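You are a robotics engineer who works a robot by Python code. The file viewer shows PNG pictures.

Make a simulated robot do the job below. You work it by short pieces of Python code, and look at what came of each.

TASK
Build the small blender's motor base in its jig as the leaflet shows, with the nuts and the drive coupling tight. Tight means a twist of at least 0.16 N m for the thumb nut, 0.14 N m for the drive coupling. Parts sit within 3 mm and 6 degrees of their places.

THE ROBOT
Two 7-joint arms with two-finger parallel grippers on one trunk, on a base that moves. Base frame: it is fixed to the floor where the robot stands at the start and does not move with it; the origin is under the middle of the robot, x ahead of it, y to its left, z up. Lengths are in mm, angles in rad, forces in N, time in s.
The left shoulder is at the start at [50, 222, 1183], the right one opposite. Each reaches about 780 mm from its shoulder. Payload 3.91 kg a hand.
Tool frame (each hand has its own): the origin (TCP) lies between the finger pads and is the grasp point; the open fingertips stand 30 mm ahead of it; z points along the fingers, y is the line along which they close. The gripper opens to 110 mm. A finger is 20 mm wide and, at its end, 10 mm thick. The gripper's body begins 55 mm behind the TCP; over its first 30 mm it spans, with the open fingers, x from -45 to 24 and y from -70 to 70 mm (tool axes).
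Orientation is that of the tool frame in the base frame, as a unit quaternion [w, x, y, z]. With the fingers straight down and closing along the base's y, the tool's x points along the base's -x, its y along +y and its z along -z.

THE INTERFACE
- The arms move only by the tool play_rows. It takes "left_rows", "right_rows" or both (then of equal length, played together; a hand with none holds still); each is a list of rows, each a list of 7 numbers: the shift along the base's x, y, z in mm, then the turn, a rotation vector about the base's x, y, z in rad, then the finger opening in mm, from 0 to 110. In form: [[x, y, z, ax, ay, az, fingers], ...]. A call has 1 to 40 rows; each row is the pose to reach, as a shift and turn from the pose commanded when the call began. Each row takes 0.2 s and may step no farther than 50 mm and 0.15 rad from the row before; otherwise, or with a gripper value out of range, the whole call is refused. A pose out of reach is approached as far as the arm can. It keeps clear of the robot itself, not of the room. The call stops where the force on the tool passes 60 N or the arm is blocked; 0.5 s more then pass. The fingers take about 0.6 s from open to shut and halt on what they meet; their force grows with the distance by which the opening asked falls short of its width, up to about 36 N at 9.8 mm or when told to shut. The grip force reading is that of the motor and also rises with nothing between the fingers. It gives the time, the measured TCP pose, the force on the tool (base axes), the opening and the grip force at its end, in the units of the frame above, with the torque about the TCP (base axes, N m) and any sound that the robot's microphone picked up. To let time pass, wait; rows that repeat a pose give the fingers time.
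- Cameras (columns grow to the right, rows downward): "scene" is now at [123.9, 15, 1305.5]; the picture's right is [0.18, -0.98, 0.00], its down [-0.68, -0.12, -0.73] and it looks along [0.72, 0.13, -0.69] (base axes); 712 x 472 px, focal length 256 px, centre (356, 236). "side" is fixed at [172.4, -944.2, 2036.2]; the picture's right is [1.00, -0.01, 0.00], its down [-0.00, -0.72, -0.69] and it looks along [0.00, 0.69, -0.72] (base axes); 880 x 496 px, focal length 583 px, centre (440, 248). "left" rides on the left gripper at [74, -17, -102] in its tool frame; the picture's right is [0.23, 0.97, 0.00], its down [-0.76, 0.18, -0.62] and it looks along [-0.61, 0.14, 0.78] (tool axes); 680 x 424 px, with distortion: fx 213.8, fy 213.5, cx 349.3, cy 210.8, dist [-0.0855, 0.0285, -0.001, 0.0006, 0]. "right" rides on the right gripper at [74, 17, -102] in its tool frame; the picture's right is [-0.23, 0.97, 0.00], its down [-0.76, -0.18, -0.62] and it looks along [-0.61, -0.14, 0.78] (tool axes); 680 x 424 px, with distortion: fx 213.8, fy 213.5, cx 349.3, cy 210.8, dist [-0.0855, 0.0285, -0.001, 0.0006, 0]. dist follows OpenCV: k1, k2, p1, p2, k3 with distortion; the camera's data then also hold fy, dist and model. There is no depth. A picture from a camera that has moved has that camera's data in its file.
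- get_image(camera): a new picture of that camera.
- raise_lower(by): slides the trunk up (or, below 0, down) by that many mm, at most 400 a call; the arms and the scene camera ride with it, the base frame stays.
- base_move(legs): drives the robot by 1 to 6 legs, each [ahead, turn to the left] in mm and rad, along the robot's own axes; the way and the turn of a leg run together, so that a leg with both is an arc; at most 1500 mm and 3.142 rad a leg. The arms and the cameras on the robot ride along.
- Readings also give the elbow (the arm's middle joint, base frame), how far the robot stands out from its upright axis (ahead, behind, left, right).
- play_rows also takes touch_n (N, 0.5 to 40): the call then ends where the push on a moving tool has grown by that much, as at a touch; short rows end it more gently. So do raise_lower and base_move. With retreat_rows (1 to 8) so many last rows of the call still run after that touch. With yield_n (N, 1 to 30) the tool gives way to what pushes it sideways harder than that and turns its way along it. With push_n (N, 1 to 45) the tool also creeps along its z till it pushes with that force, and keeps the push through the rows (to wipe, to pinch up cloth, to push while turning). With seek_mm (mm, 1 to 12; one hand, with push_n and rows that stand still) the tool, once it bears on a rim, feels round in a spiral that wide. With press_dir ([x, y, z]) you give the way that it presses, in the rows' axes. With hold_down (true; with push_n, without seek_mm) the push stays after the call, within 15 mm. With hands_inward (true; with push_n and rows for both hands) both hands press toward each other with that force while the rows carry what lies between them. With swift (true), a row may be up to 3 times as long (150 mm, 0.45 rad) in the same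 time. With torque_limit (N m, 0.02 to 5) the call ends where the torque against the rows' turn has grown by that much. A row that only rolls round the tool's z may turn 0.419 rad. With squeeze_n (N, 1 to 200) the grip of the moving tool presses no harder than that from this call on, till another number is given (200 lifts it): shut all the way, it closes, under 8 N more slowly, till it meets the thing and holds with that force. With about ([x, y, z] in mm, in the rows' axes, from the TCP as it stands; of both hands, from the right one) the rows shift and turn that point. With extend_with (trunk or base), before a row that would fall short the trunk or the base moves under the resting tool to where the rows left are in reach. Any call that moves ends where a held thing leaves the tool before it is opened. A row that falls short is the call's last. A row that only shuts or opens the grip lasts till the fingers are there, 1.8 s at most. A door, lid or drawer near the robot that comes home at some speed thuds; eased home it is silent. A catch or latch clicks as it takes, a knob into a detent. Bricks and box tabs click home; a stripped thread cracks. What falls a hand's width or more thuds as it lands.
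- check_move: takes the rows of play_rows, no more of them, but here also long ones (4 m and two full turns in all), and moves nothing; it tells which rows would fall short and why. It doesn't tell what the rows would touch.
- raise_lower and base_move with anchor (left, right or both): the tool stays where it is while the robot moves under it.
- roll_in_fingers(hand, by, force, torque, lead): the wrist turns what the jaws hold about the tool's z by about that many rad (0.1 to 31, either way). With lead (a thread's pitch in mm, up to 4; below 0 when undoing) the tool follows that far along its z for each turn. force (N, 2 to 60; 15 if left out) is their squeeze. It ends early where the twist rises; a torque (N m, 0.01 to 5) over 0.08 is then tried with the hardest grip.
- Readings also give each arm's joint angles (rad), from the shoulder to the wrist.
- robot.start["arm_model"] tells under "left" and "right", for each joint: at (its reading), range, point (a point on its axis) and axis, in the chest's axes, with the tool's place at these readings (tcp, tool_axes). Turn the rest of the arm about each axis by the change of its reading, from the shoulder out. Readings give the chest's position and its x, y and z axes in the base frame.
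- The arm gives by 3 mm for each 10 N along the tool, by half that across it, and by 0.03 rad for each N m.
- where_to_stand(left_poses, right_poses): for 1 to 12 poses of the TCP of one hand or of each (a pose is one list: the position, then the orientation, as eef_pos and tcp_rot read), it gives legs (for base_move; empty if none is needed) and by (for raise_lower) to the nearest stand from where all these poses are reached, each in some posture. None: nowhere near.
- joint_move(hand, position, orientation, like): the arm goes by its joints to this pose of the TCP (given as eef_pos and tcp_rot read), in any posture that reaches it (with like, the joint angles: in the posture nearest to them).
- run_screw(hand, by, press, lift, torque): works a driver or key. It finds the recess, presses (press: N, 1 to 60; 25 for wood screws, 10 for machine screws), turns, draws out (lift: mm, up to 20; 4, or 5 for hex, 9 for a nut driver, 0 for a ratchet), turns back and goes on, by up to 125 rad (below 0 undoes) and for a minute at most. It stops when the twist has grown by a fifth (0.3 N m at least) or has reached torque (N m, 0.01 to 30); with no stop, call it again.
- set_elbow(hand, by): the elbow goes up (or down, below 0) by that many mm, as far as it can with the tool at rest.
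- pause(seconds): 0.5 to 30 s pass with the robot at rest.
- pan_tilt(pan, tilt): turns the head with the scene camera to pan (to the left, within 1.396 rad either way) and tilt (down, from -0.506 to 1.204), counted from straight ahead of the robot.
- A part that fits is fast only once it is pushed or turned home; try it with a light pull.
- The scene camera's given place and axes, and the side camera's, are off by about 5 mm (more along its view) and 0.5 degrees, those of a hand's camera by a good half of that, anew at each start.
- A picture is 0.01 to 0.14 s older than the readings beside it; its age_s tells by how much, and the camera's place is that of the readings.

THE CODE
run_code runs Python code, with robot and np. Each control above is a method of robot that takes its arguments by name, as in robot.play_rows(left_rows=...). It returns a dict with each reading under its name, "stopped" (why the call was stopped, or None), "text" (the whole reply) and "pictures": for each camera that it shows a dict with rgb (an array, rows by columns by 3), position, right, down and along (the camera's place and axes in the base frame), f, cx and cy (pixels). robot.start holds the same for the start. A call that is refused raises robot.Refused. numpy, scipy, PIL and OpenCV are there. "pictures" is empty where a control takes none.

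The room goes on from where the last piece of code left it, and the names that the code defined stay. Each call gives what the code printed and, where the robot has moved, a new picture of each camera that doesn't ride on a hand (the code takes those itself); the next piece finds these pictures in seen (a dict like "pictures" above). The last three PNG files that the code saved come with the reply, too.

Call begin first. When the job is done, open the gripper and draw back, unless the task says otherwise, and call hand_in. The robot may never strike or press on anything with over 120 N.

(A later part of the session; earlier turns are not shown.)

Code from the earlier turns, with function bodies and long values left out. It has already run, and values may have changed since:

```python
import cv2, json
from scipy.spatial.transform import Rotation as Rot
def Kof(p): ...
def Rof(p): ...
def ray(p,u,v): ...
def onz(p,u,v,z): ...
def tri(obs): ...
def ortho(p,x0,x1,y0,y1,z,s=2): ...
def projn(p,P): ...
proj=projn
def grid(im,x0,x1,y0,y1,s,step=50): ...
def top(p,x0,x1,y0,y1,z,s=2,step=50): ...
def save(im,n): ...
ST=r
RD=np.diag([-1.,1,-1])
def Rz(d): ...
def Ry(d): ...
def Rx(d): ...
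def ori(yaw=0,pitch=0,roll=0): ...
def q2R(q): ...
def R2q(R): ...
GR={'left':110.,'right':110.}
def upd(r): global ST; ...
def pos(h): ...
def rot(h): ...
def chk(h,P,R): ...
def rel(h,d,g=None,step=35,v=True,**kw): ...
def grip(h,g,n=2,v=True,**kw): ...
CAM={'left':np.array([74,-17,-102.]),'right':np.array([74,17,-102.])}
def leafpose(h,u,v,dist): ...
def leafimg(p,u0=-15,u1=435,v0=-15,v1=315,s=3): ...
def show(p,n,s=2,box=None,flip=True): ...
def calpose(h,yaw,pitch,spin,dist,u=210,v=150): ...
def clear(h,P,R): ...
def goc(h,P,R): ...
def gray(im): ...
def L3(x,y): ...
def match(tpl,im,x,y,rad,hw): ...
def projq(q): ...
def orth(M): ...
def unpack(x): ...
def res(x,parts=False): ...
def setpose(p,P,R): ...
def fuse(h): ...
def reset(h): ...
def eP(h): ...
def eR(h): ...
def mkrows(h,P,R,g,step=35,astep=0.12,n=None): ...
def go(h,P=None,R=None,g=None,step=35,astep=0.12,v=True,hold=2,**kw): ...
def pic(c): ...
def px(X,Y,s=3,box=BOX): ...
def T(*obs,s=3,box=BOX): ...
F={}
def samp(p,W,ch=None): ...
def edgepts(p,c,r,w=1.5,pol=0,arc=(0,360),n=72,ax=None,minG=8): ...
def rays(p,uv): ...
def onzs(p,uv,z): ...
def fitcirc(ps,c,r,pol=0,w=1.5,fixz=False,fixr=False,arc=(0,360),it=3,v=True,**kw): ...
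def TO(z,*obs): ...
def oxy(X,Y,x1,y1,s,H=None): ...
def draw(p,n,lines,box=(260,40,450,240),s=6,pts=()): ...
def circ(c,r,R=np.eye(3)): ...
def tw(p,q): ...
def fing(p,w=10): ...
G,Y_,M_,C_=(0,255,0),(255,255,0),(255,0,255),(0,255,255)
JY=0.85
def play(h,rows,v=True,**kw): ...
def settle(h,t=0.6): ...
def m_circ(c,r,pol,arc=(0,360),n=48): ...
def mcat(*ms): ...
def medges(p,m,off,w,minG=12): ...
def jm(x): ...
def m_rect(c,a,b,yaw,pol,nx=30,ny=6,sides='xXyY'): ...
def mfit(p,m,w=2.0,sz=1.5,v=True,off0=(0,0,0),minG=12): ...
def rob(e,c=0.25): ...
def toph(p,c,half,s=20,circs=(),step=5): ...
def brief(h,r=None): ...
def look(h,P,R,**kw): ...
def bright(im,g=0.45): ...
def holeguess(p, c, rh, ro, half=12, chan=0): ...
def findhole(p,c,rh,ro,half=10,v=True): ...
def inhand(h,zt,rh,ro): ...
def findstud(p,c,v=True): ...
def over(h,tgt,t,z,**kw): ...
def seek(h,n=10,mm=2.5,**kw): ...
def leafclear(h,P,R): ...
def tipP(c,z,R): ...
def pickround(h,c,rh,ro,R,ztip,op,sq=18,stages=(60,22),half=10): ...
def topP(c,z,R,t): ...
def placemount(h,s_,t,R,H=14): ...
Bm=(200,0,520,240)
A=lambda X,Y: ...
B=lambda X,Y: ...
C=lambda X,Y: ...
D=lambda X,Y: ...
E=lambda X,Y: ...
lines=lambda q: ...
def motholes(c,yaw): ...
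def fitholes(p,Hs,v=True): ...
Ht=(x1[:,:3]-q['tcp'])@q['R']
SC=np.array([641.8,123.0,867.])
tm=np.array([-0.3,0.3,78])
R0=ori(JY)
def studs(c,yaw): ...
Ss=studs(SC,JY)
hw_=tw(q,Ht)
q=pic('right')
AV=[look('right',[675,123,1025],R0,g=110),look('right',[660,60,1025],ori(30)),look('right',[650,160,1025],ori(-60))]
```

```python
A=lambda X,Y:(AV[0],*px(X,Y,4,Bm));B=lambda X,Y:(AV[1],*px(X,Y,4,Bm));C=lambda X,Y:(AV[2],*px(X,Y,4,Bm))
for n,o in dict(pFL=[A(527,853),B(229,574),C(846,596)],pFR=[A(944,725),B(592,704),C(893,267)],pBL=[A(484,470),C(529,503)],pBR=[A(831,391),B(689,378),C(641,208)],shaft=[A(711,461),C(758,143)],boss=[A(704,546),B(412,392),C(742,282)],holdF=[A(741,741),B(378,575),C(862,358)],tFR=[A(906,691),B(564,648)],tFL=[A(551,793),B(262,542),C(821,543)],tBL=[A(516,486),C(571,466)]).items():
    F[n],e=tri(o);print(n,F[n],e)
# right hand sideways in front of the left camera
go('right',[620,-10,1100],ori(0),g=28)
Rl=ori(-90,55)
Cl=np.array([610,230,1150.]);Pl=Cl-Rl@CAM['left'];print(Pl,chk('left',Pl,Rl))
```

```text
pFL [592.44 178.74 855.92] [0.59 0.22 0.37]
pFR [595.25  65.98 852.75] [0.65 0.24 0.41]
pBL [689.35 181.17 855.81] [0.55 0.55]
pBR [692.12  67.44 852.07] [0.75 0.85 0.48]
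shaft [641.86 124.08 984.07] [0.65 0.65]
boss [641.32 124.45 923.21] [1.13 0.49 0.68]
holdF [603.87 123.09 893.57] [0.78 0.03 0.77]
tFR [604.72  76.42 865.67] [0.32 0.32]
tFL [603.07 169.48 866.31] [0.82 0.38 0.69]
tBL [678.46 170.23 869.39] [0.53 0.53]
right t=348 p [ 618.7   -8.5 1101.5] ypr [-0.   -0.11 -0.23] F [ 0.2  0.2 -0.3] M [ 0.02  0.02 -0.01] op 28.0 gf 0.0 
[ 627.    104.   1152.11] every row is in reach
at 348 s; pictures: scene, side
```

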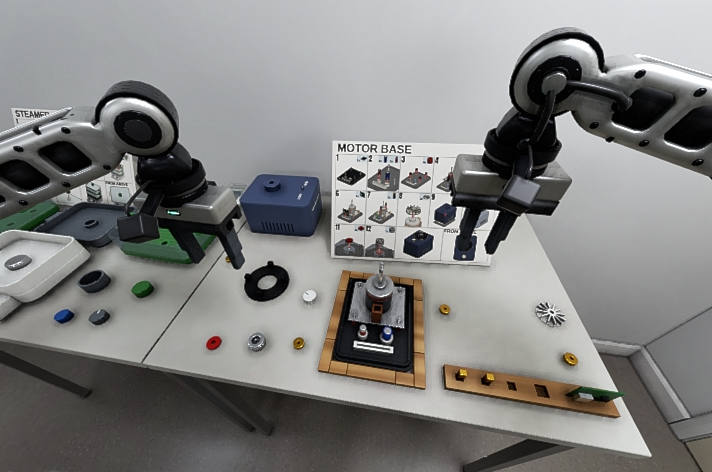

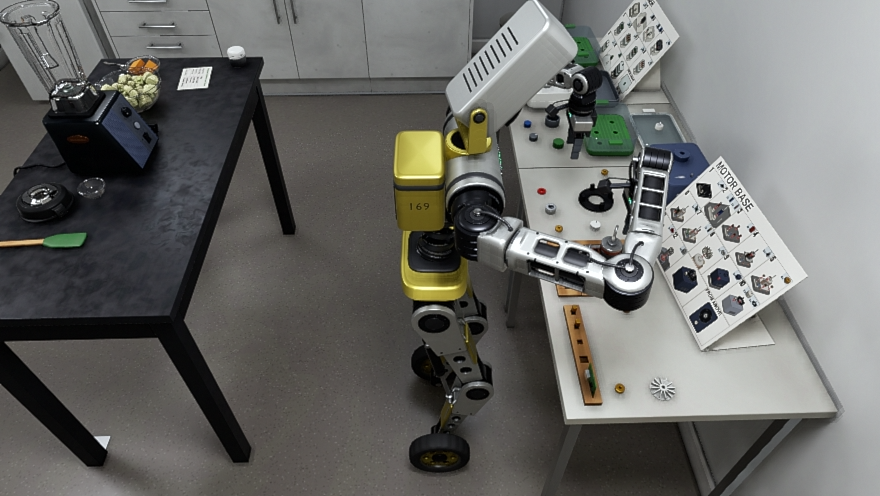

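```python
Rl=ori(-90,65);Cl=np.array([605,290,1190.]);Pl=Cl-Rl@CAM['left'];print(Pl,chk('left',Pl,Rl))
g1=look('left',Pl,Rl,g=110,squeeze_n=200);P1,R1=eP('right'),eR('right')
look('right',[620,0,1100],ori(90-180));g2=pic('left');P2,R2=eP('right'),eR('right')
def planeimg(p,O,ex,ey,a0,a1,b0,b1,s):
    aa=np.arange(a0,a1,1/s);bb=np.arange(b0,b1,1/s);Bq,Aq=np.meshgrid(bb,aa,indexing='ij')
    uv=proj(p,O+Aq.ravel()[:,None]*ex+Bq.ravel()[:,None]*ey).reshape(*Aq.shape,2).astype(np.float32)
    im=bright(cv2.remap(p['rgb'],uv[...,0],uv[...,1],cv2.INTER_CUBIC),0.6)
    for a in range(int(np.ceil(a0/20)*20),a1,20):
        cv2.putText(im,str(a),(int((a-a0)*s)-10,14),0,0.45,M_,1)
        for b in range(int(np.ceil(b0/20)*20),b1,20): cv2.drawMarker(im,(int((a-a0)*s),int((b-b0)*s)),M_,cv2.MARKER_CROSS,6,1)
    for b in range(int(np.ceil(b0/20)*20),b1,20): cv2.putText(im,str(b),(2,int((b-b0)*s)+4),0,0.45,M_,1)
    return im
save(np.hstack([planeimg(g1,P1+R1@[0,y,0],R1[:,0],R1[:,2],-70,130,-170,40,3.5) for y in(20,70)]),'a')
save(planeimg(g2,P2+R2@[10,0,0],R2[:,1],R2[:,2],-100,100,-170,40,5),'b')
```

```text
[ 622.    166.28 1213.96] every row is in reach
at 356 s; pictures: scene, side, a.png, b.png
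```

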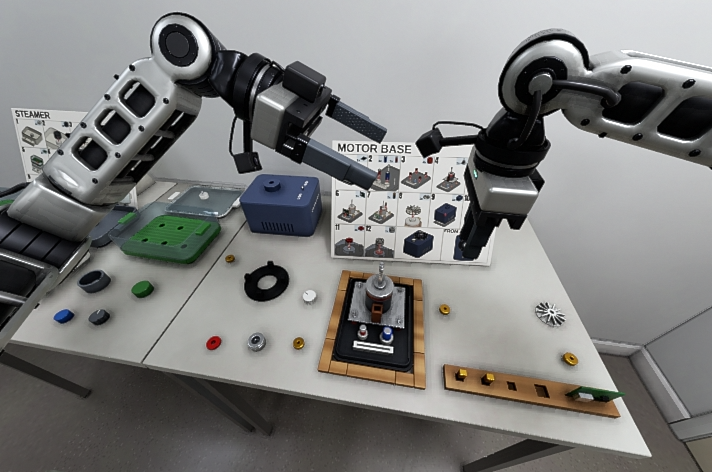

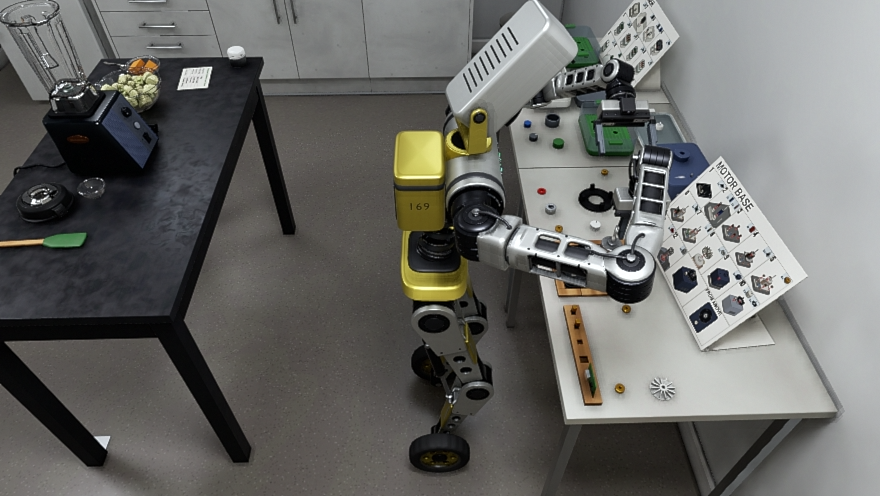

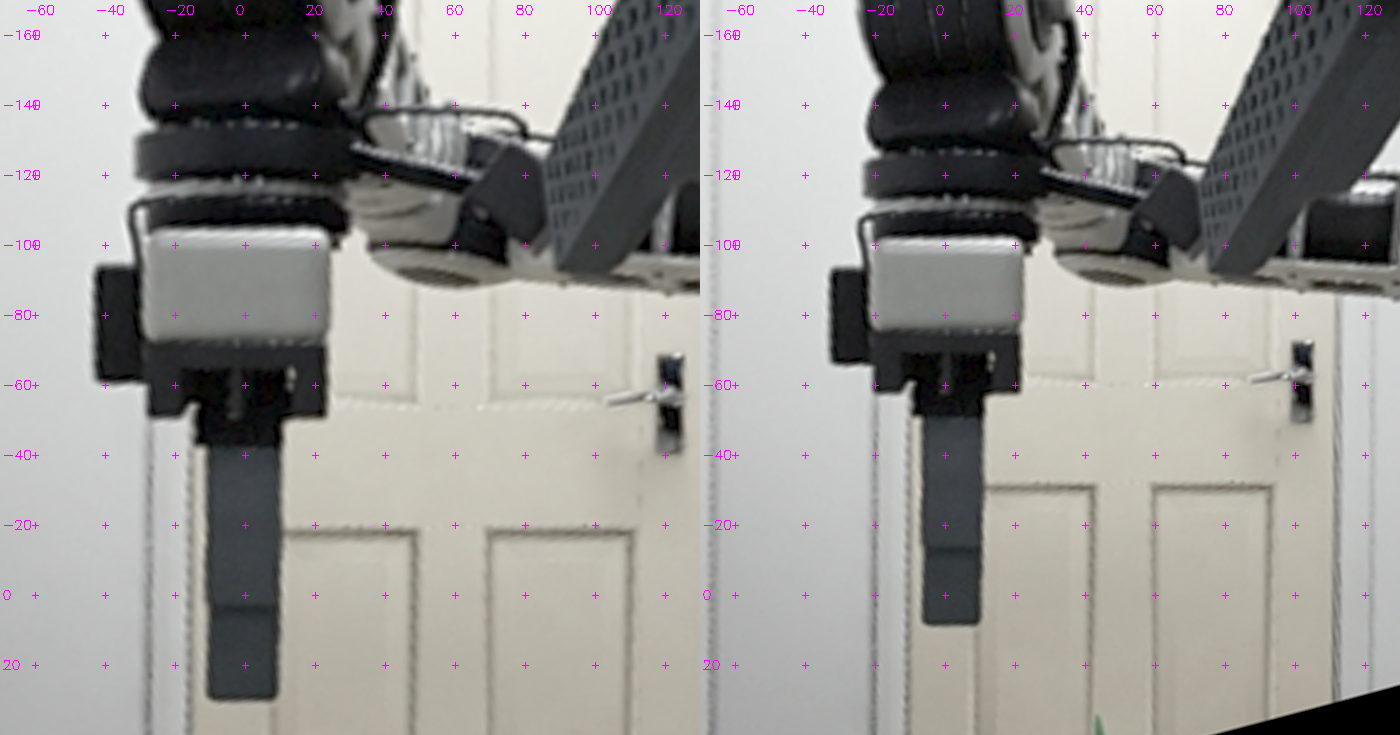

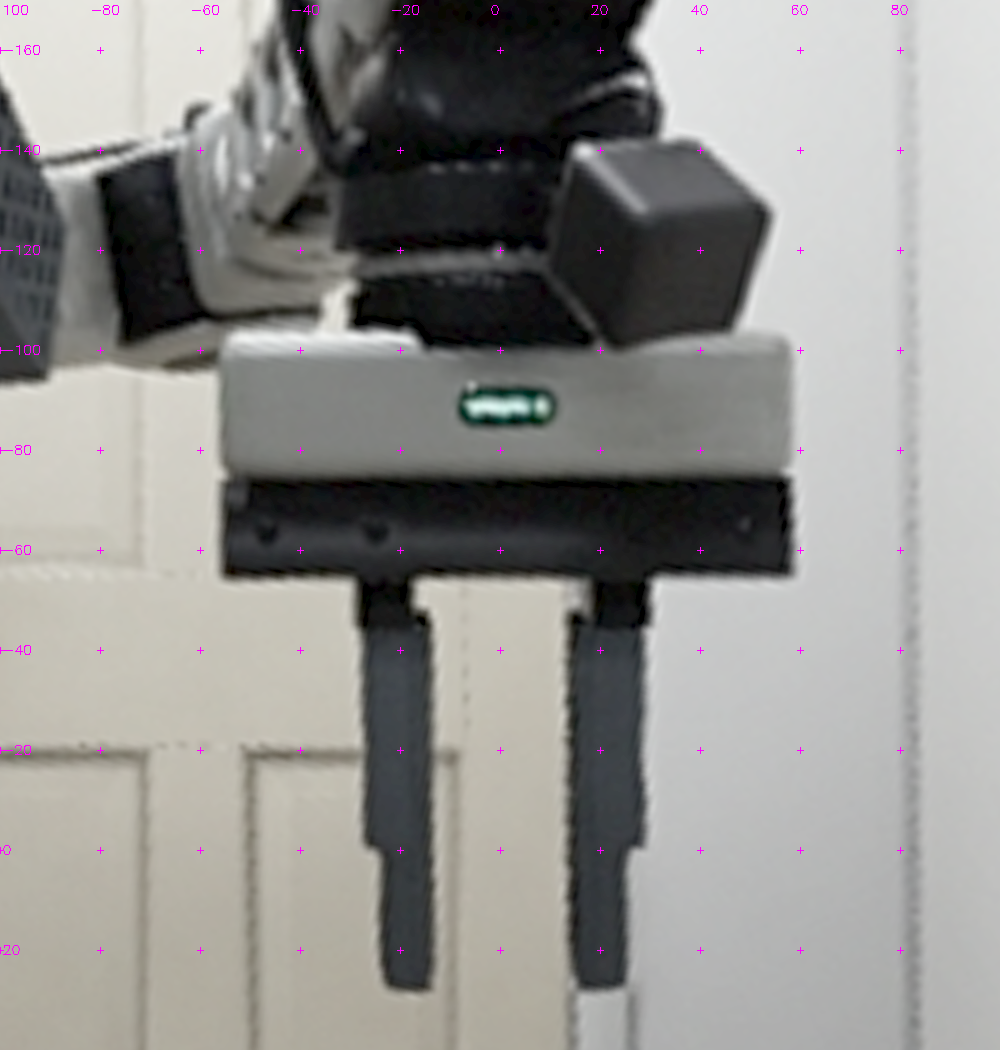

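```python
look('right',[620,0,1100],ori(-180));g3=pic('left');P3,R3=eP('right'),eR('right')
look('right',[620,0,1100],ori(-265));g4=pic('left');P4,R4=eP('right'),eR('right')
save(planeimg(g3,P3+R3@[0,10,0],R3[:,0],R3[:,2],-70,130,-170,40,5),'a')
save(planeimg(g4,P4+R4@[-45,0,0],R4[:,1],R4[:,2],-100,100,-170,40,5),'b')
go('right',[620,0,1100],ori(-130),v=False,astep=0.14);go('right',[640,-24,1060],ori(0),astep=0.14)
go('left',[560,380,1060],ori(0),g=60)
```

```text
right t=370 p [ 641.   -24.  1060.4] ypr [ 0.11 -0.   -0.23] F [ 0.1 -0.3 -0.6] M [-0.06  0.01 -0.01] op 28.0 gf 0.1 
left t=374 p [ 559.2  381.1 1060.3] ypr [ 0.   -0.23  0.23] F [ 0.8 -0.4  0.1] M [-0.02  0.    0.02] op 59.8 gf 0.0
at 374 s; pictures: scene, side, a.png, b.png
```

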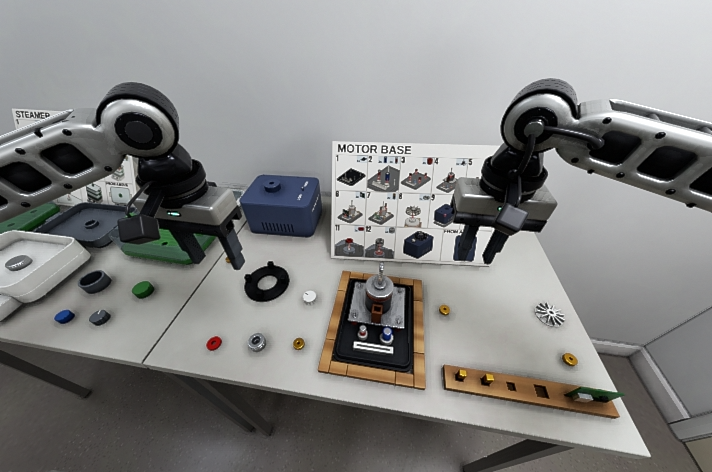

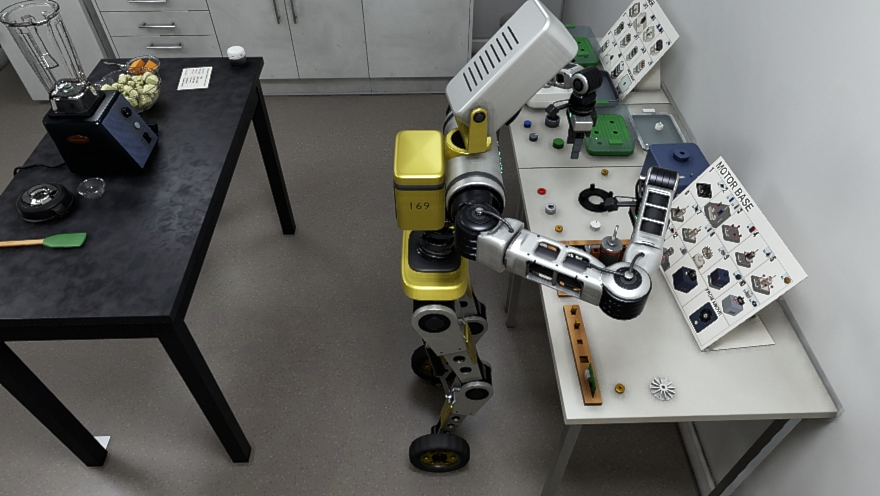

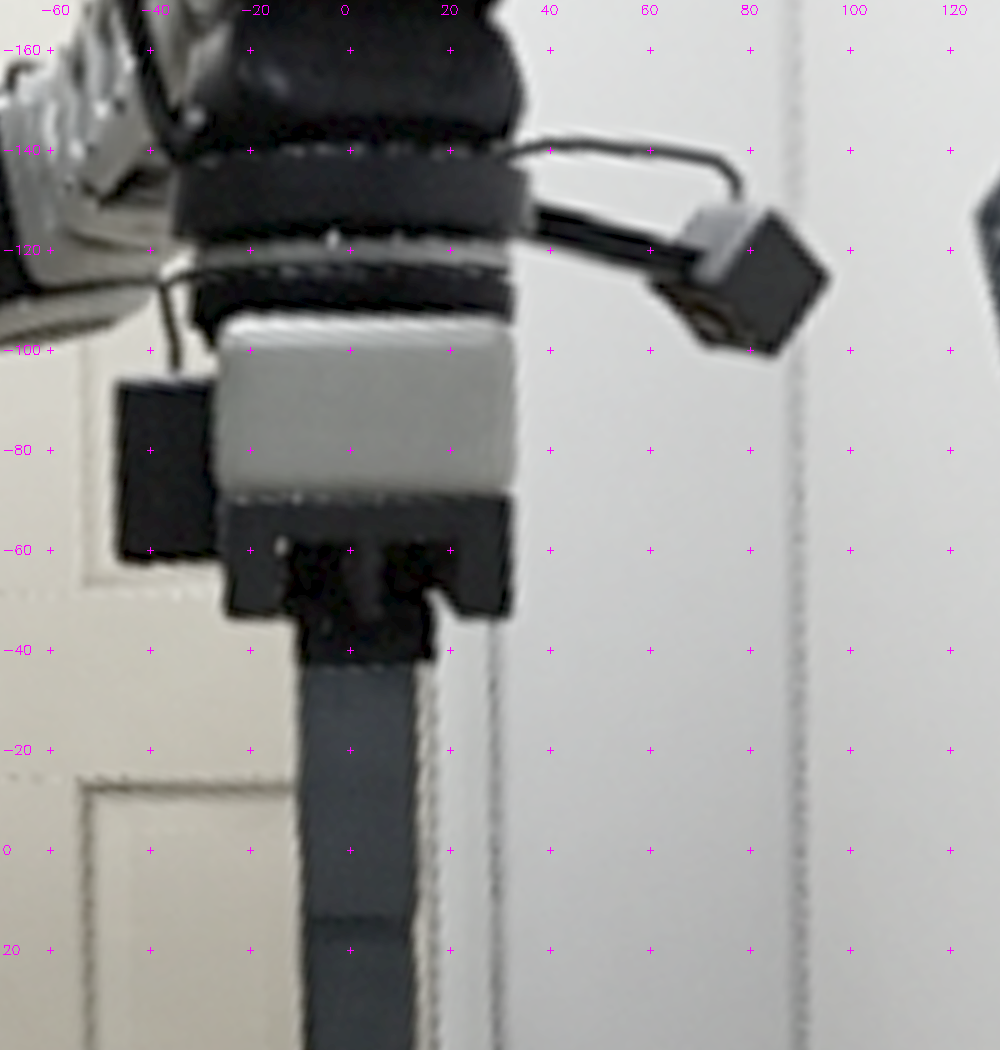

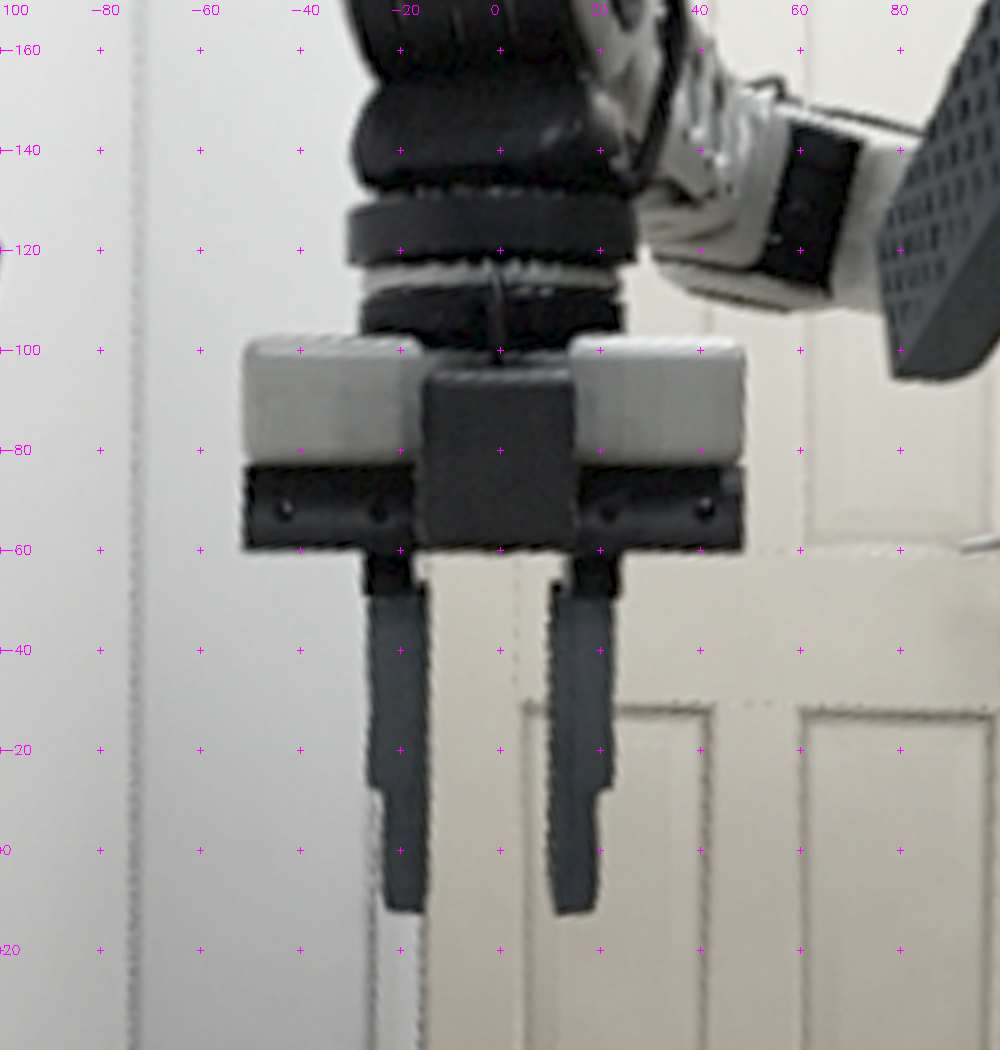

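```python
n1=np.array([667.7,-24.2,831.])
t,p=pickround('right',n1,3.1,11,ori(-5),823.5,36,sq=20,stages=(70,22))
draw(p,'a',[(circ(tw(p,t)[0],11),Y_)],(290,60,440,220),5);
```

```text
hole [667.89 -24.64 831.     3.19] score 0.97
hole [668.8  -23.98 831.     3.15] score 0.96
hole [668.29 -24.72 831.     3.2 ] score 0.96
before grip [-0.36 -0.94 -0.42]
right t=381 p [667.  -23.6 852.7] ypr [-4.81  0.   -0.11] F [-0.9 -0.3  0. ] M [-0.01  0.04  0.  ] op 22.1 gf 17.2 
in hand [-0.36  0.5  22.08] [-0.29  0.42 22.08] 0.90 op 22.1
at 383 s; pictures: scene, side, a.png
```

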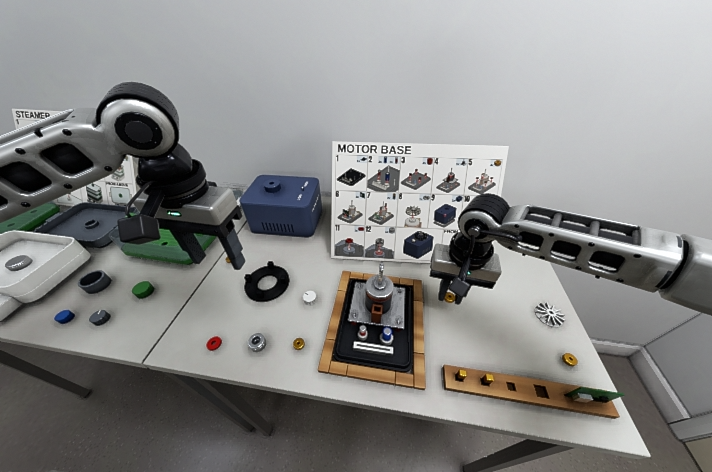

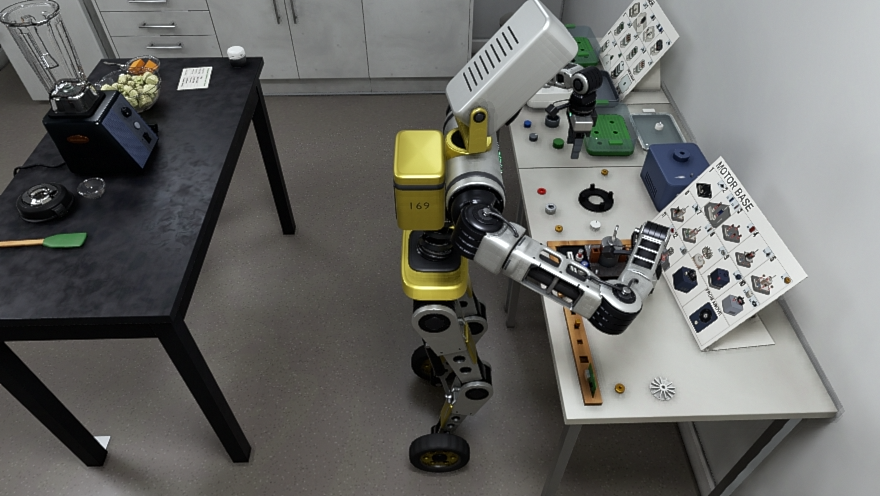

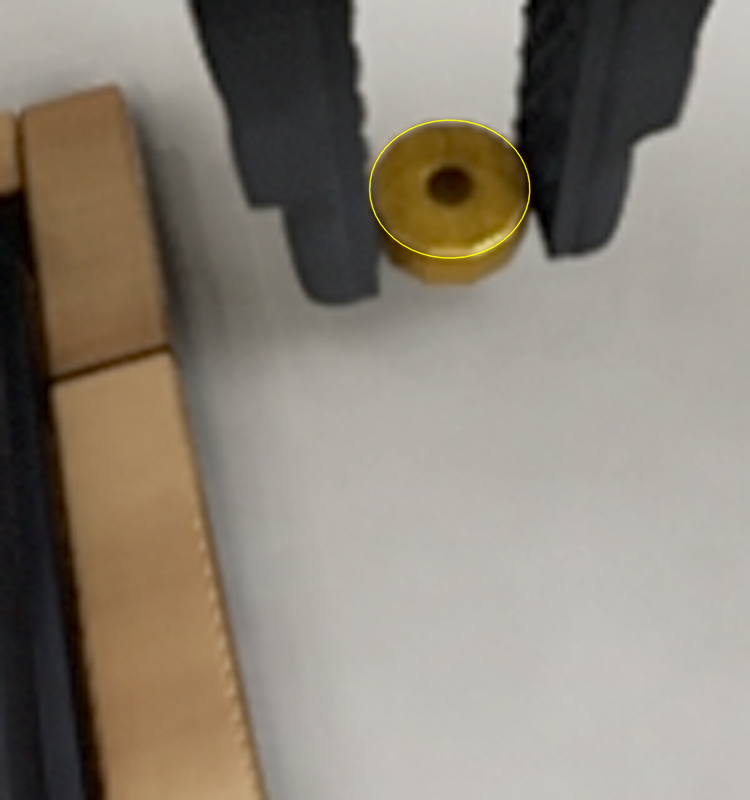

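```python
SC=np.array([641.8,123.5,867.]);Ss=studs(SC,0.9);STUD=dict(FR=Ss[0],FL=Ss[1],BR=Ss[2],BL=Ss[3]);print(STUD)
go('right',[668,-10,965],v=False)
Rn=ori(-8)
go('right',topP(STUD['BR'],940,Rn,t),Rn,v=False)
go('right',topP(STUD['BR'],902,Rn,t),Rn,step=8,touch_n=4);settle('right');q=pic('right')
s_=STUD['BR']
draw(q,'a',[(circ(s_,2.3),G),(circ(s_-[0,0,13.5],3.8),Y_)],(290,60,440,220),7);
```

```text
{'FR': array([604.53,  76.91, 867.  ]), 'FL': array([603.08, 168.9 , 867.  ]), 'BR': array([680.52,  78.1 , 867.  ]), 'BL': array([679.07, 170.09, 867.  ])}
right t=387 p [679.4  77.  925.1] ypr [-7.8  -0.1  -0.24] F [ 0.3  0.5 -1.1] M [0.   0.03 0.  ] op 22.1 gf 17.6
at 388 s; pictures: scene, side, a.png
```

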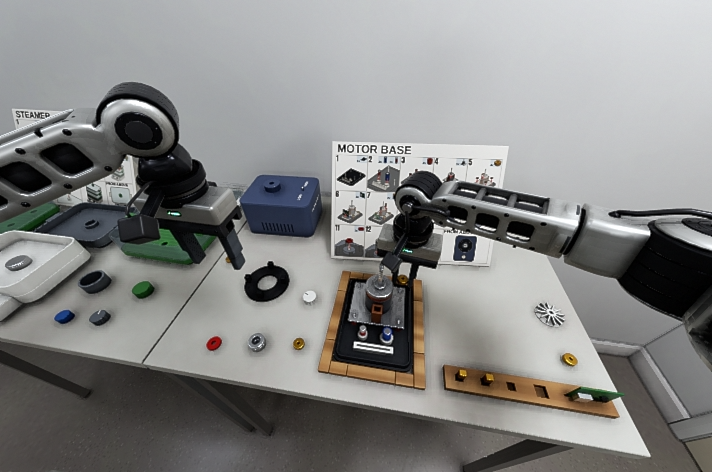

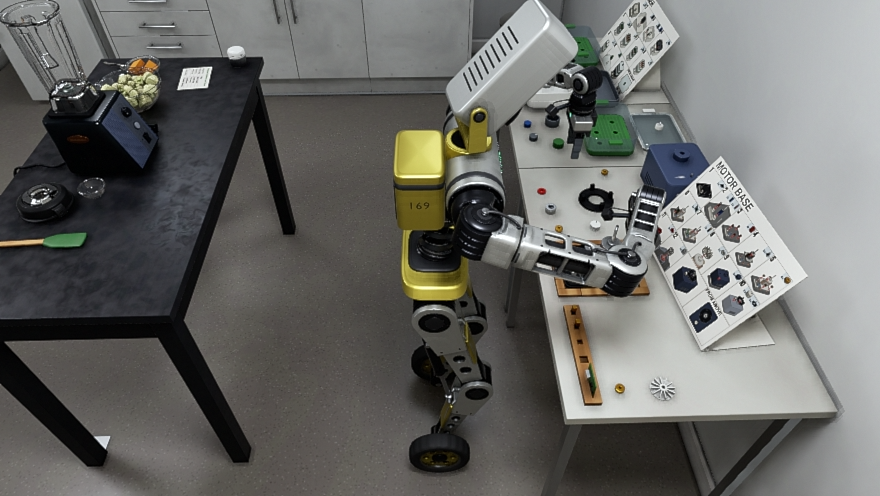

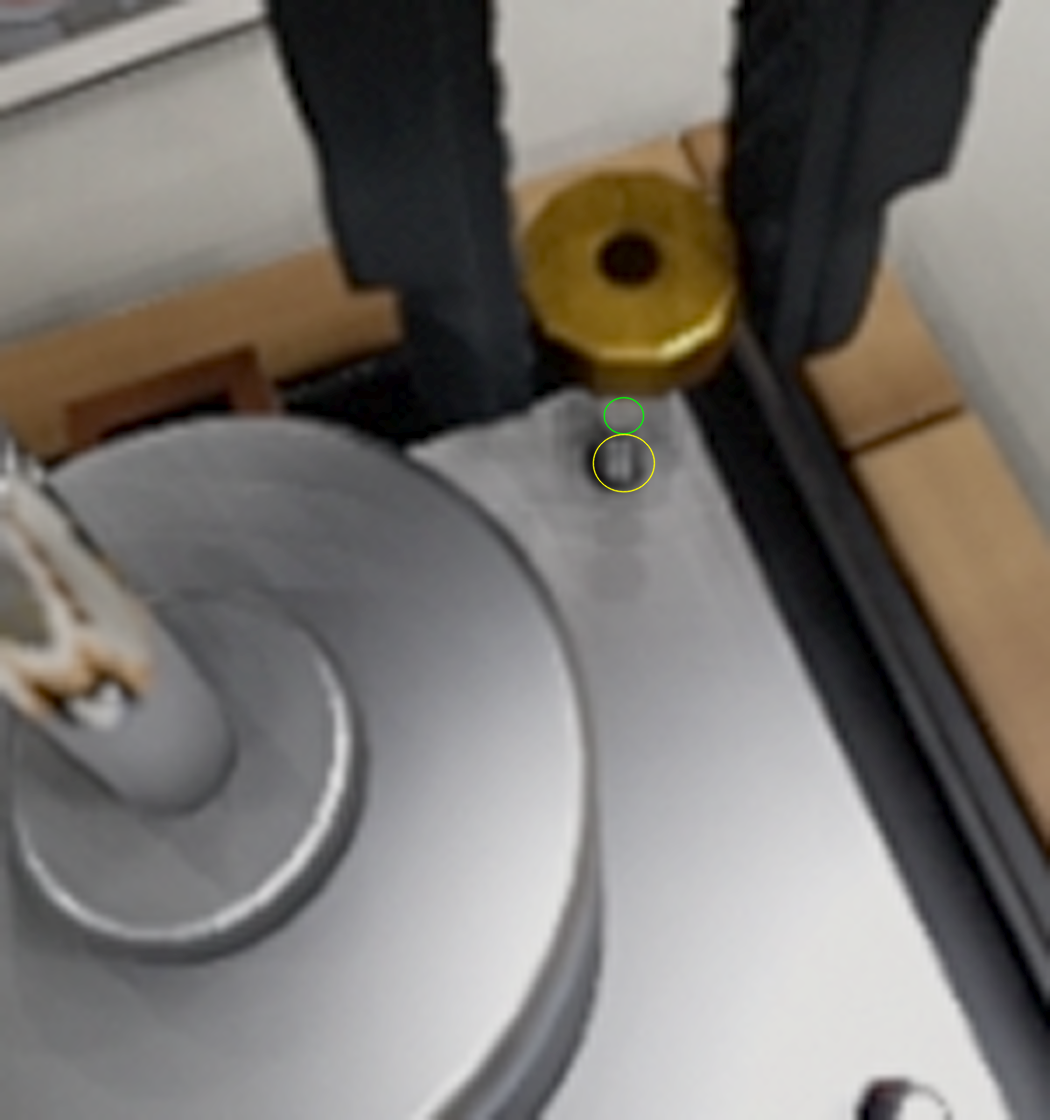

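```python
s_=STUD['BR']+[0.3,0.5,0]
go('right',topP(s_,882,Rn,t),Rn,step=5,touch_n=4)
r=rel('right',[0,0,-20],step=1,touch_n=4);settle('right');brief('right')
q=pic('right');print('nut top',tw(q,t))
draw(q,'a',[],(290,60,440,220),6);
```

```text
right t=390 p [681.5  79.5 904.5] ypr [-7.8  -0.1  -0.24] F [-0.1  0.7 -0.7] M [ 0.   -0.01  0.01] op 22.1 gf 17.6 
right t=393 p [681.6  79.6 890. ] ypr [-7.8  -0.1  -0.24] F [0.  0.3 1.7] M [-0.05  0.   -0.02] op 22.1 gf 17.2 STOP stopped in row 17 (right hand): the force on the tool changed by as much as was asked; the commanded pose now lies on the row's line, as far
right t=394 p [681.6  79.6 890. ] ypr [-7.8  -0.21 -0.24] F [-1.9 -0.9  0.8] M [-0.06  0.03 -0.03] op 22.1 gf 17.8 
nut top [[681.87  79.89 867.91]]
at 394 s; pictures: scene, side, a.png
```

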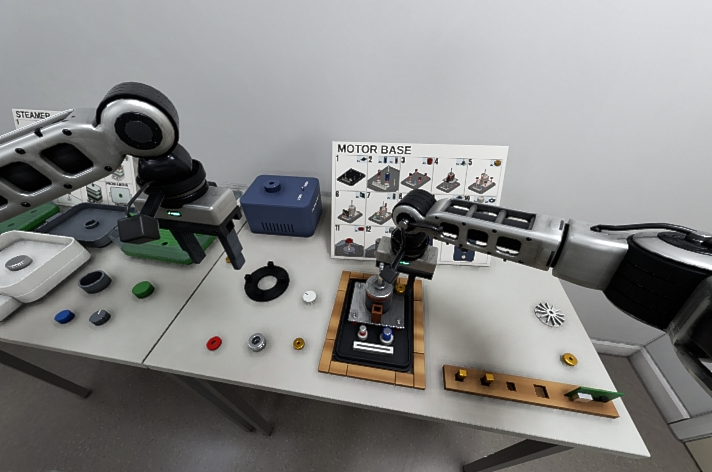

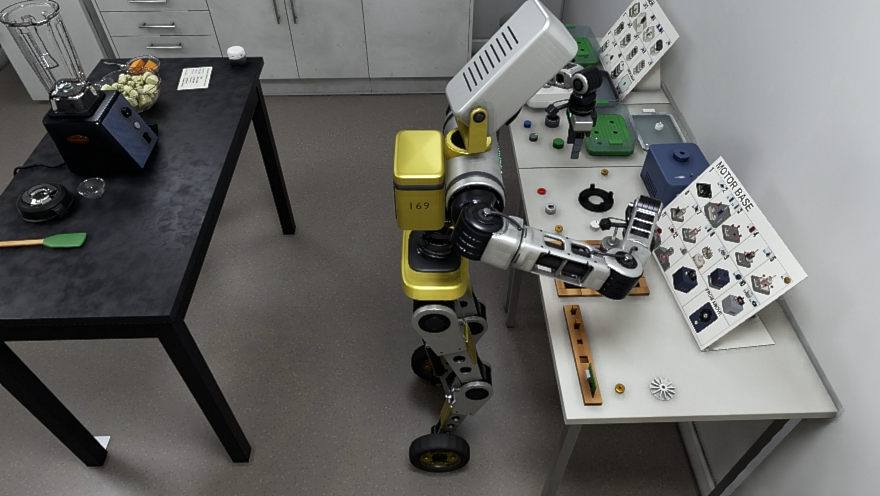

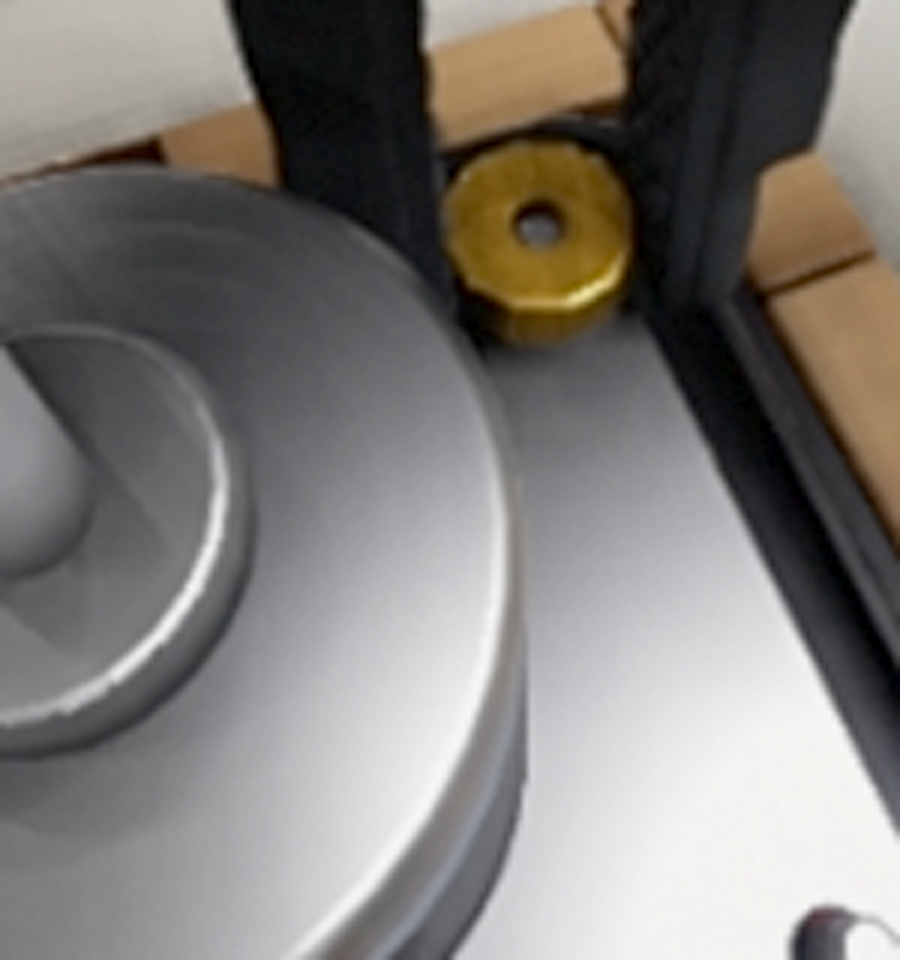

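```python
def turn(h,ang,step=0.15,dz=0,v=True,**kw):
    n=int(np.ceil(abs(ang)/step))
    return play(h,[[0,0,dz*k/n,0,0,ang*k/n,GR[h]] for k in range(1,n+1)],v,**kw)
r=turn('right',-np.pi/2*0.95,push_n=3,torque_limit=0.15)
settle('right');brief('right');print(ST['right_joint angles'])
q=pic('right');draw(q,'a',[],(260,60,460,240),5);
```

```text
right t=397 p [681.8  79.6 889.7] ypr [-93.32  -0.16  -0.17] F [-1.1  2.8  2. ] M [0.02 0.03 0.04] op 22.1 gf 17.6 
right t=397 p [681.8  79.7 889.7] ypr [-93.56   0.08   0.08] F [-0.5  2.9  2.1] M [0.09 0.07 0.03] op 22.1 gf 17.5 
[1.234, 0.222, -1.52, 1.319, -1.883, 1.468, -0.398]
at 397 s; pictures: scene, side, a.png
```

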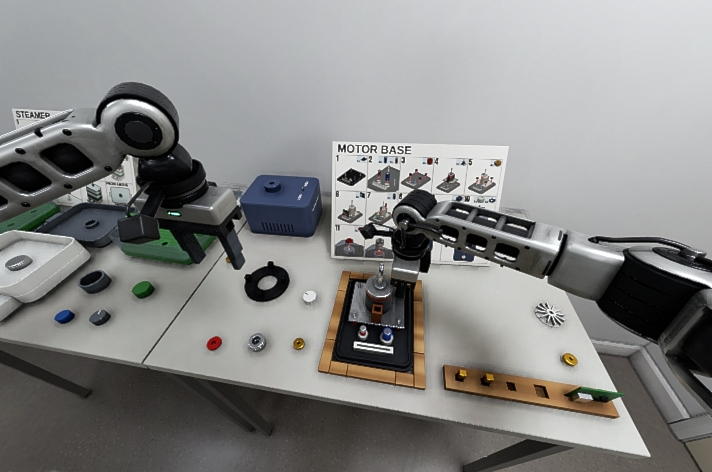

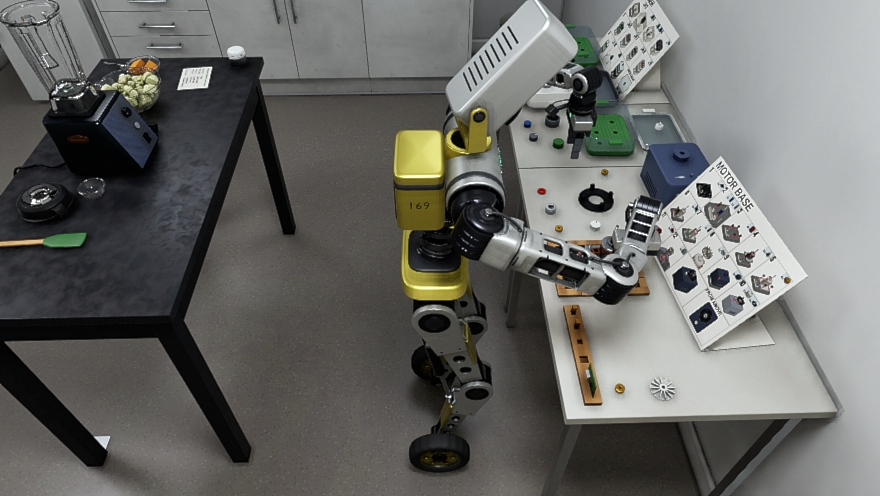

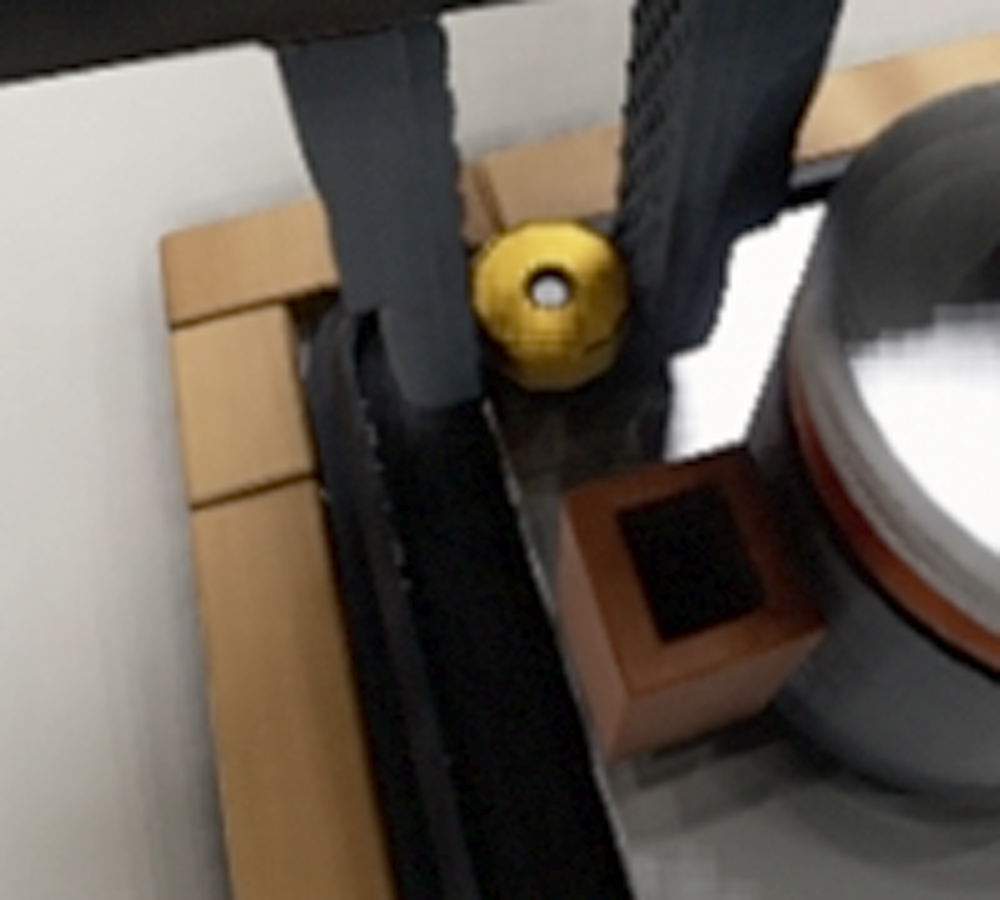

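```python
def yawof(h): return Rot.from_matrix(rot(h)@RD.T).as_euler('ZYX',degrees=True)[0]
def wrap(a): return (a+180)%360-180
def Fv(h): return np.array(ST[h+'_contact_force'])
def Mv(h): return np.array(ST[h+'_moment'])
def regrip(h,y0,op,sq,shift=(0,0,0)):
    grip(h,op,2,v=False)
    a=np.radians(wrap(y0-yawof(h)));n=int(np.ceil(abs(a)/0.2));s=np.array(shift,float)
    r=play(h,[[*(s*k/n),0,0,a*k/n,op] for k in range(1,n+1)],v=False) if n else None
    if r and (r['stopped'] or np.linalg.norm(Fv(h))>5): brief(h);raise Exception('touch on return')
    grip(h,0,2,v=False,squeeze_n=sq)
def strokes(h,y0,N,span=90,op=29,sq=20,lim=0.12,dz=-0.25,z=None):
    for i in range(N):
        f=Fv(h);sh=np.r_[np.clip(f[:2]*0.08,-0.4,0.4),-dz if z is None else np.clip(z-pos(h)[2],-3,3) if abs(z-pos(h)[2])>1.0 else -dz]
        regrip(h,y0,op,sq,sh);f0=Fv(h);o0=ST[h+'_opening']
        r=turn(h,-np.radians(span),step=0.12,dz=dz,v=False,torque_limit=lim)
        print(i,'p',pos(h),'yaw %.1f'%yawof(h),'op',o0,'F0',f0,'F',Fv(h),'Mz',Mv(h)[2],[l for l in r['text'].split('\n') if 'heard' in l])
        if r['stopped'] or np.linalg.norm(Fv(h))>10: return r
strokes('right',-5,4,z=887.5)
settle('right');q=pic('right');draw(q,'a',[],(260,60,460,240),5);
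```

```text
0 p [680.4  77.3 886.1] yaw -94.9 op 22.0 F0 [-0.2  0.1  0.1] F [-2.1 -2.1 -0.5] Mz 0.07 []
1 p [681.7  78.4 888.7] yaw -95.1 op 21.9 F0 [ 1.  -1.  -0.1] F [-0.1 -0.1 -0.1] Mz 0.01 []
2 p [681.2  78.2 886.5] yaw -95.1 op 22.0 F0 [0.2 0.  0.4] F [ 0.3  0.  -1.2] Mz 0.03 []
3 p [679.8  77.8 886.6] yaw -94.9 op 22.1 F0 [0.2 0.4 0.1] F [-0.5 -2.1 -0.2] Mz 0.02 []
at 425 s; pictures: scene, side, a.png
```

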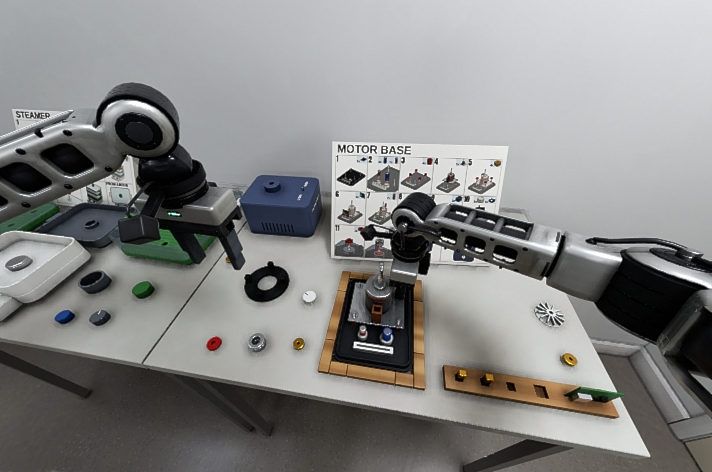

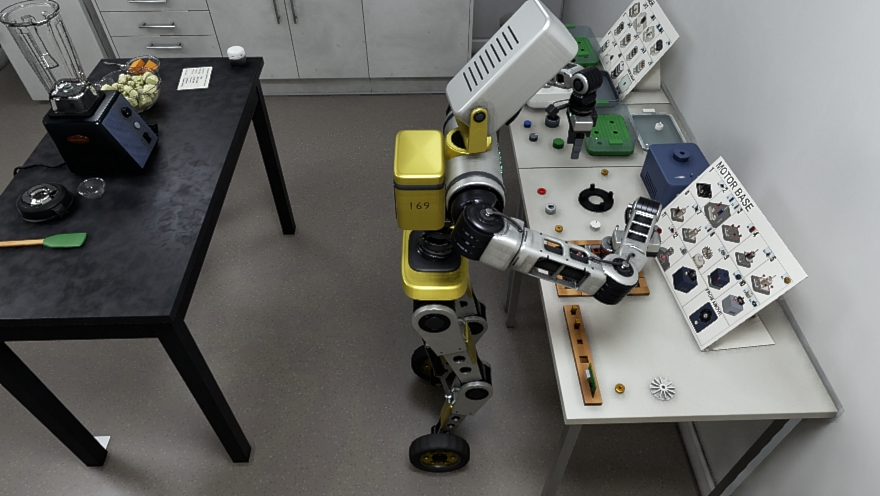

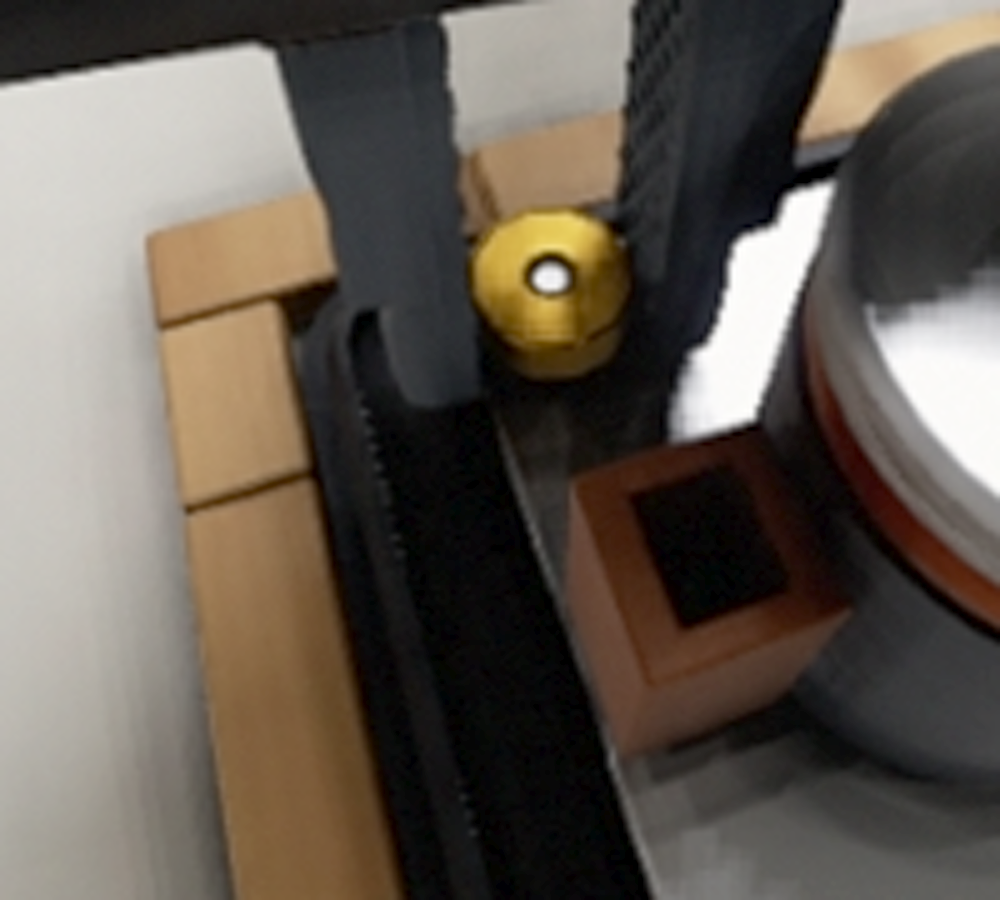

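```python
r=strokes('right',-5,14)
settle('right',1);brief('right');q=pic('right');draw(q,'a',[],(260,60,460,240),5);
```

```text
0 p [680.8  78.7 887.5] yaw -94.8 op 22.1 F0 [ 0.   0.  -0.2] F [0.3 0.5 0. ] Mz 0.02 []
1 p [680.9  77.1 886.4] yaw -95.3 op 22.2 F0 [-0.6  0.6  0.5] F [-0.4  1.2 -2.5] Mz -0.03 []
2 p [680.   77.7 886.9] yaw -94.9 op 21.8 F0 [ 0.1 -0.7 -0.1] F [-0.7 -0.3  0.3] Mz 0.02 []
3 p [680.1  77.5 887.2] yaw -95.1 op 22.0 F0 [0.3 0.5 0.1] F [-3.8 -0.8 -0.4] Mz 0.05 []
4 p [680.5  77.1 887.7] yaw -95.4 op 21.9 F0 [-0.1  0.  -0.4] F [ 0.3  1.6 -0.1] Mz 0.0 []
5 p [680.4  76.2 888.1] yaw -94.6 op 22.3 F0 [ 0.2 -0.3  0.1] F [-0.1  0.  -0.7] Mz 0.01 []
6 p [680.4  78.2 887.5] yaw -95.0 op 21.9 F0 [ 0.5 -0.3  0.7] F [-0.3  0.5 -1.1] Mz -0.06 []
7 p [681.1  78.3 887.8] yaw -95.4 op 22.1 F0 [ 0.4 -0.3  0.7] F [1.8 3.  0.5] Mz 0.0 []
8 p [680.8  78.2 885.7] yaw -95.3 op 21.9 F0 [1.  0.1 0.3] F [ 0.3 -0.1  0.8] Mz 0.05 []
9 p [680.7  78.6 886.6] yaw -94.9 op 21.9 F0 [-0.7 -1.  -0.3] F [-0.1  3.3 -0.5] Mz 0.07 []
10 p [681.1  78.  886.8] yaw -94.9 op 20.8 F0 [-0.7  0.  -0.3] F [ 1.7 -2.7  1.7] Mz 0.09 []
right t=511 p [680.7  78.  887.4] ypr [-45.9    0.04  -0.11] F [-0.4  1.1  0. ] M [-0.02  0.04 -0.11] op 20.9 gf 17.6 STOP stopped in row 7 (right hand): the torque grew by the amount asked; the commanded pose is now the measured one
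11 p [680.7  78.  887.4] yaw -45.9 op 20.9 F0 [-0.7 -0.7 -0.5] F [-0.4  1.1  0. ] Mz -0.11 []
right t=512 p [680.7  78.  887.4] ypr [-45.8    0.09  -0.21] F [0.2 0.7 0. ] M [-0.02  0.   -0.04] op 20.9 gf 18.0
at 512 s; pictures: scene, side, a.png
```

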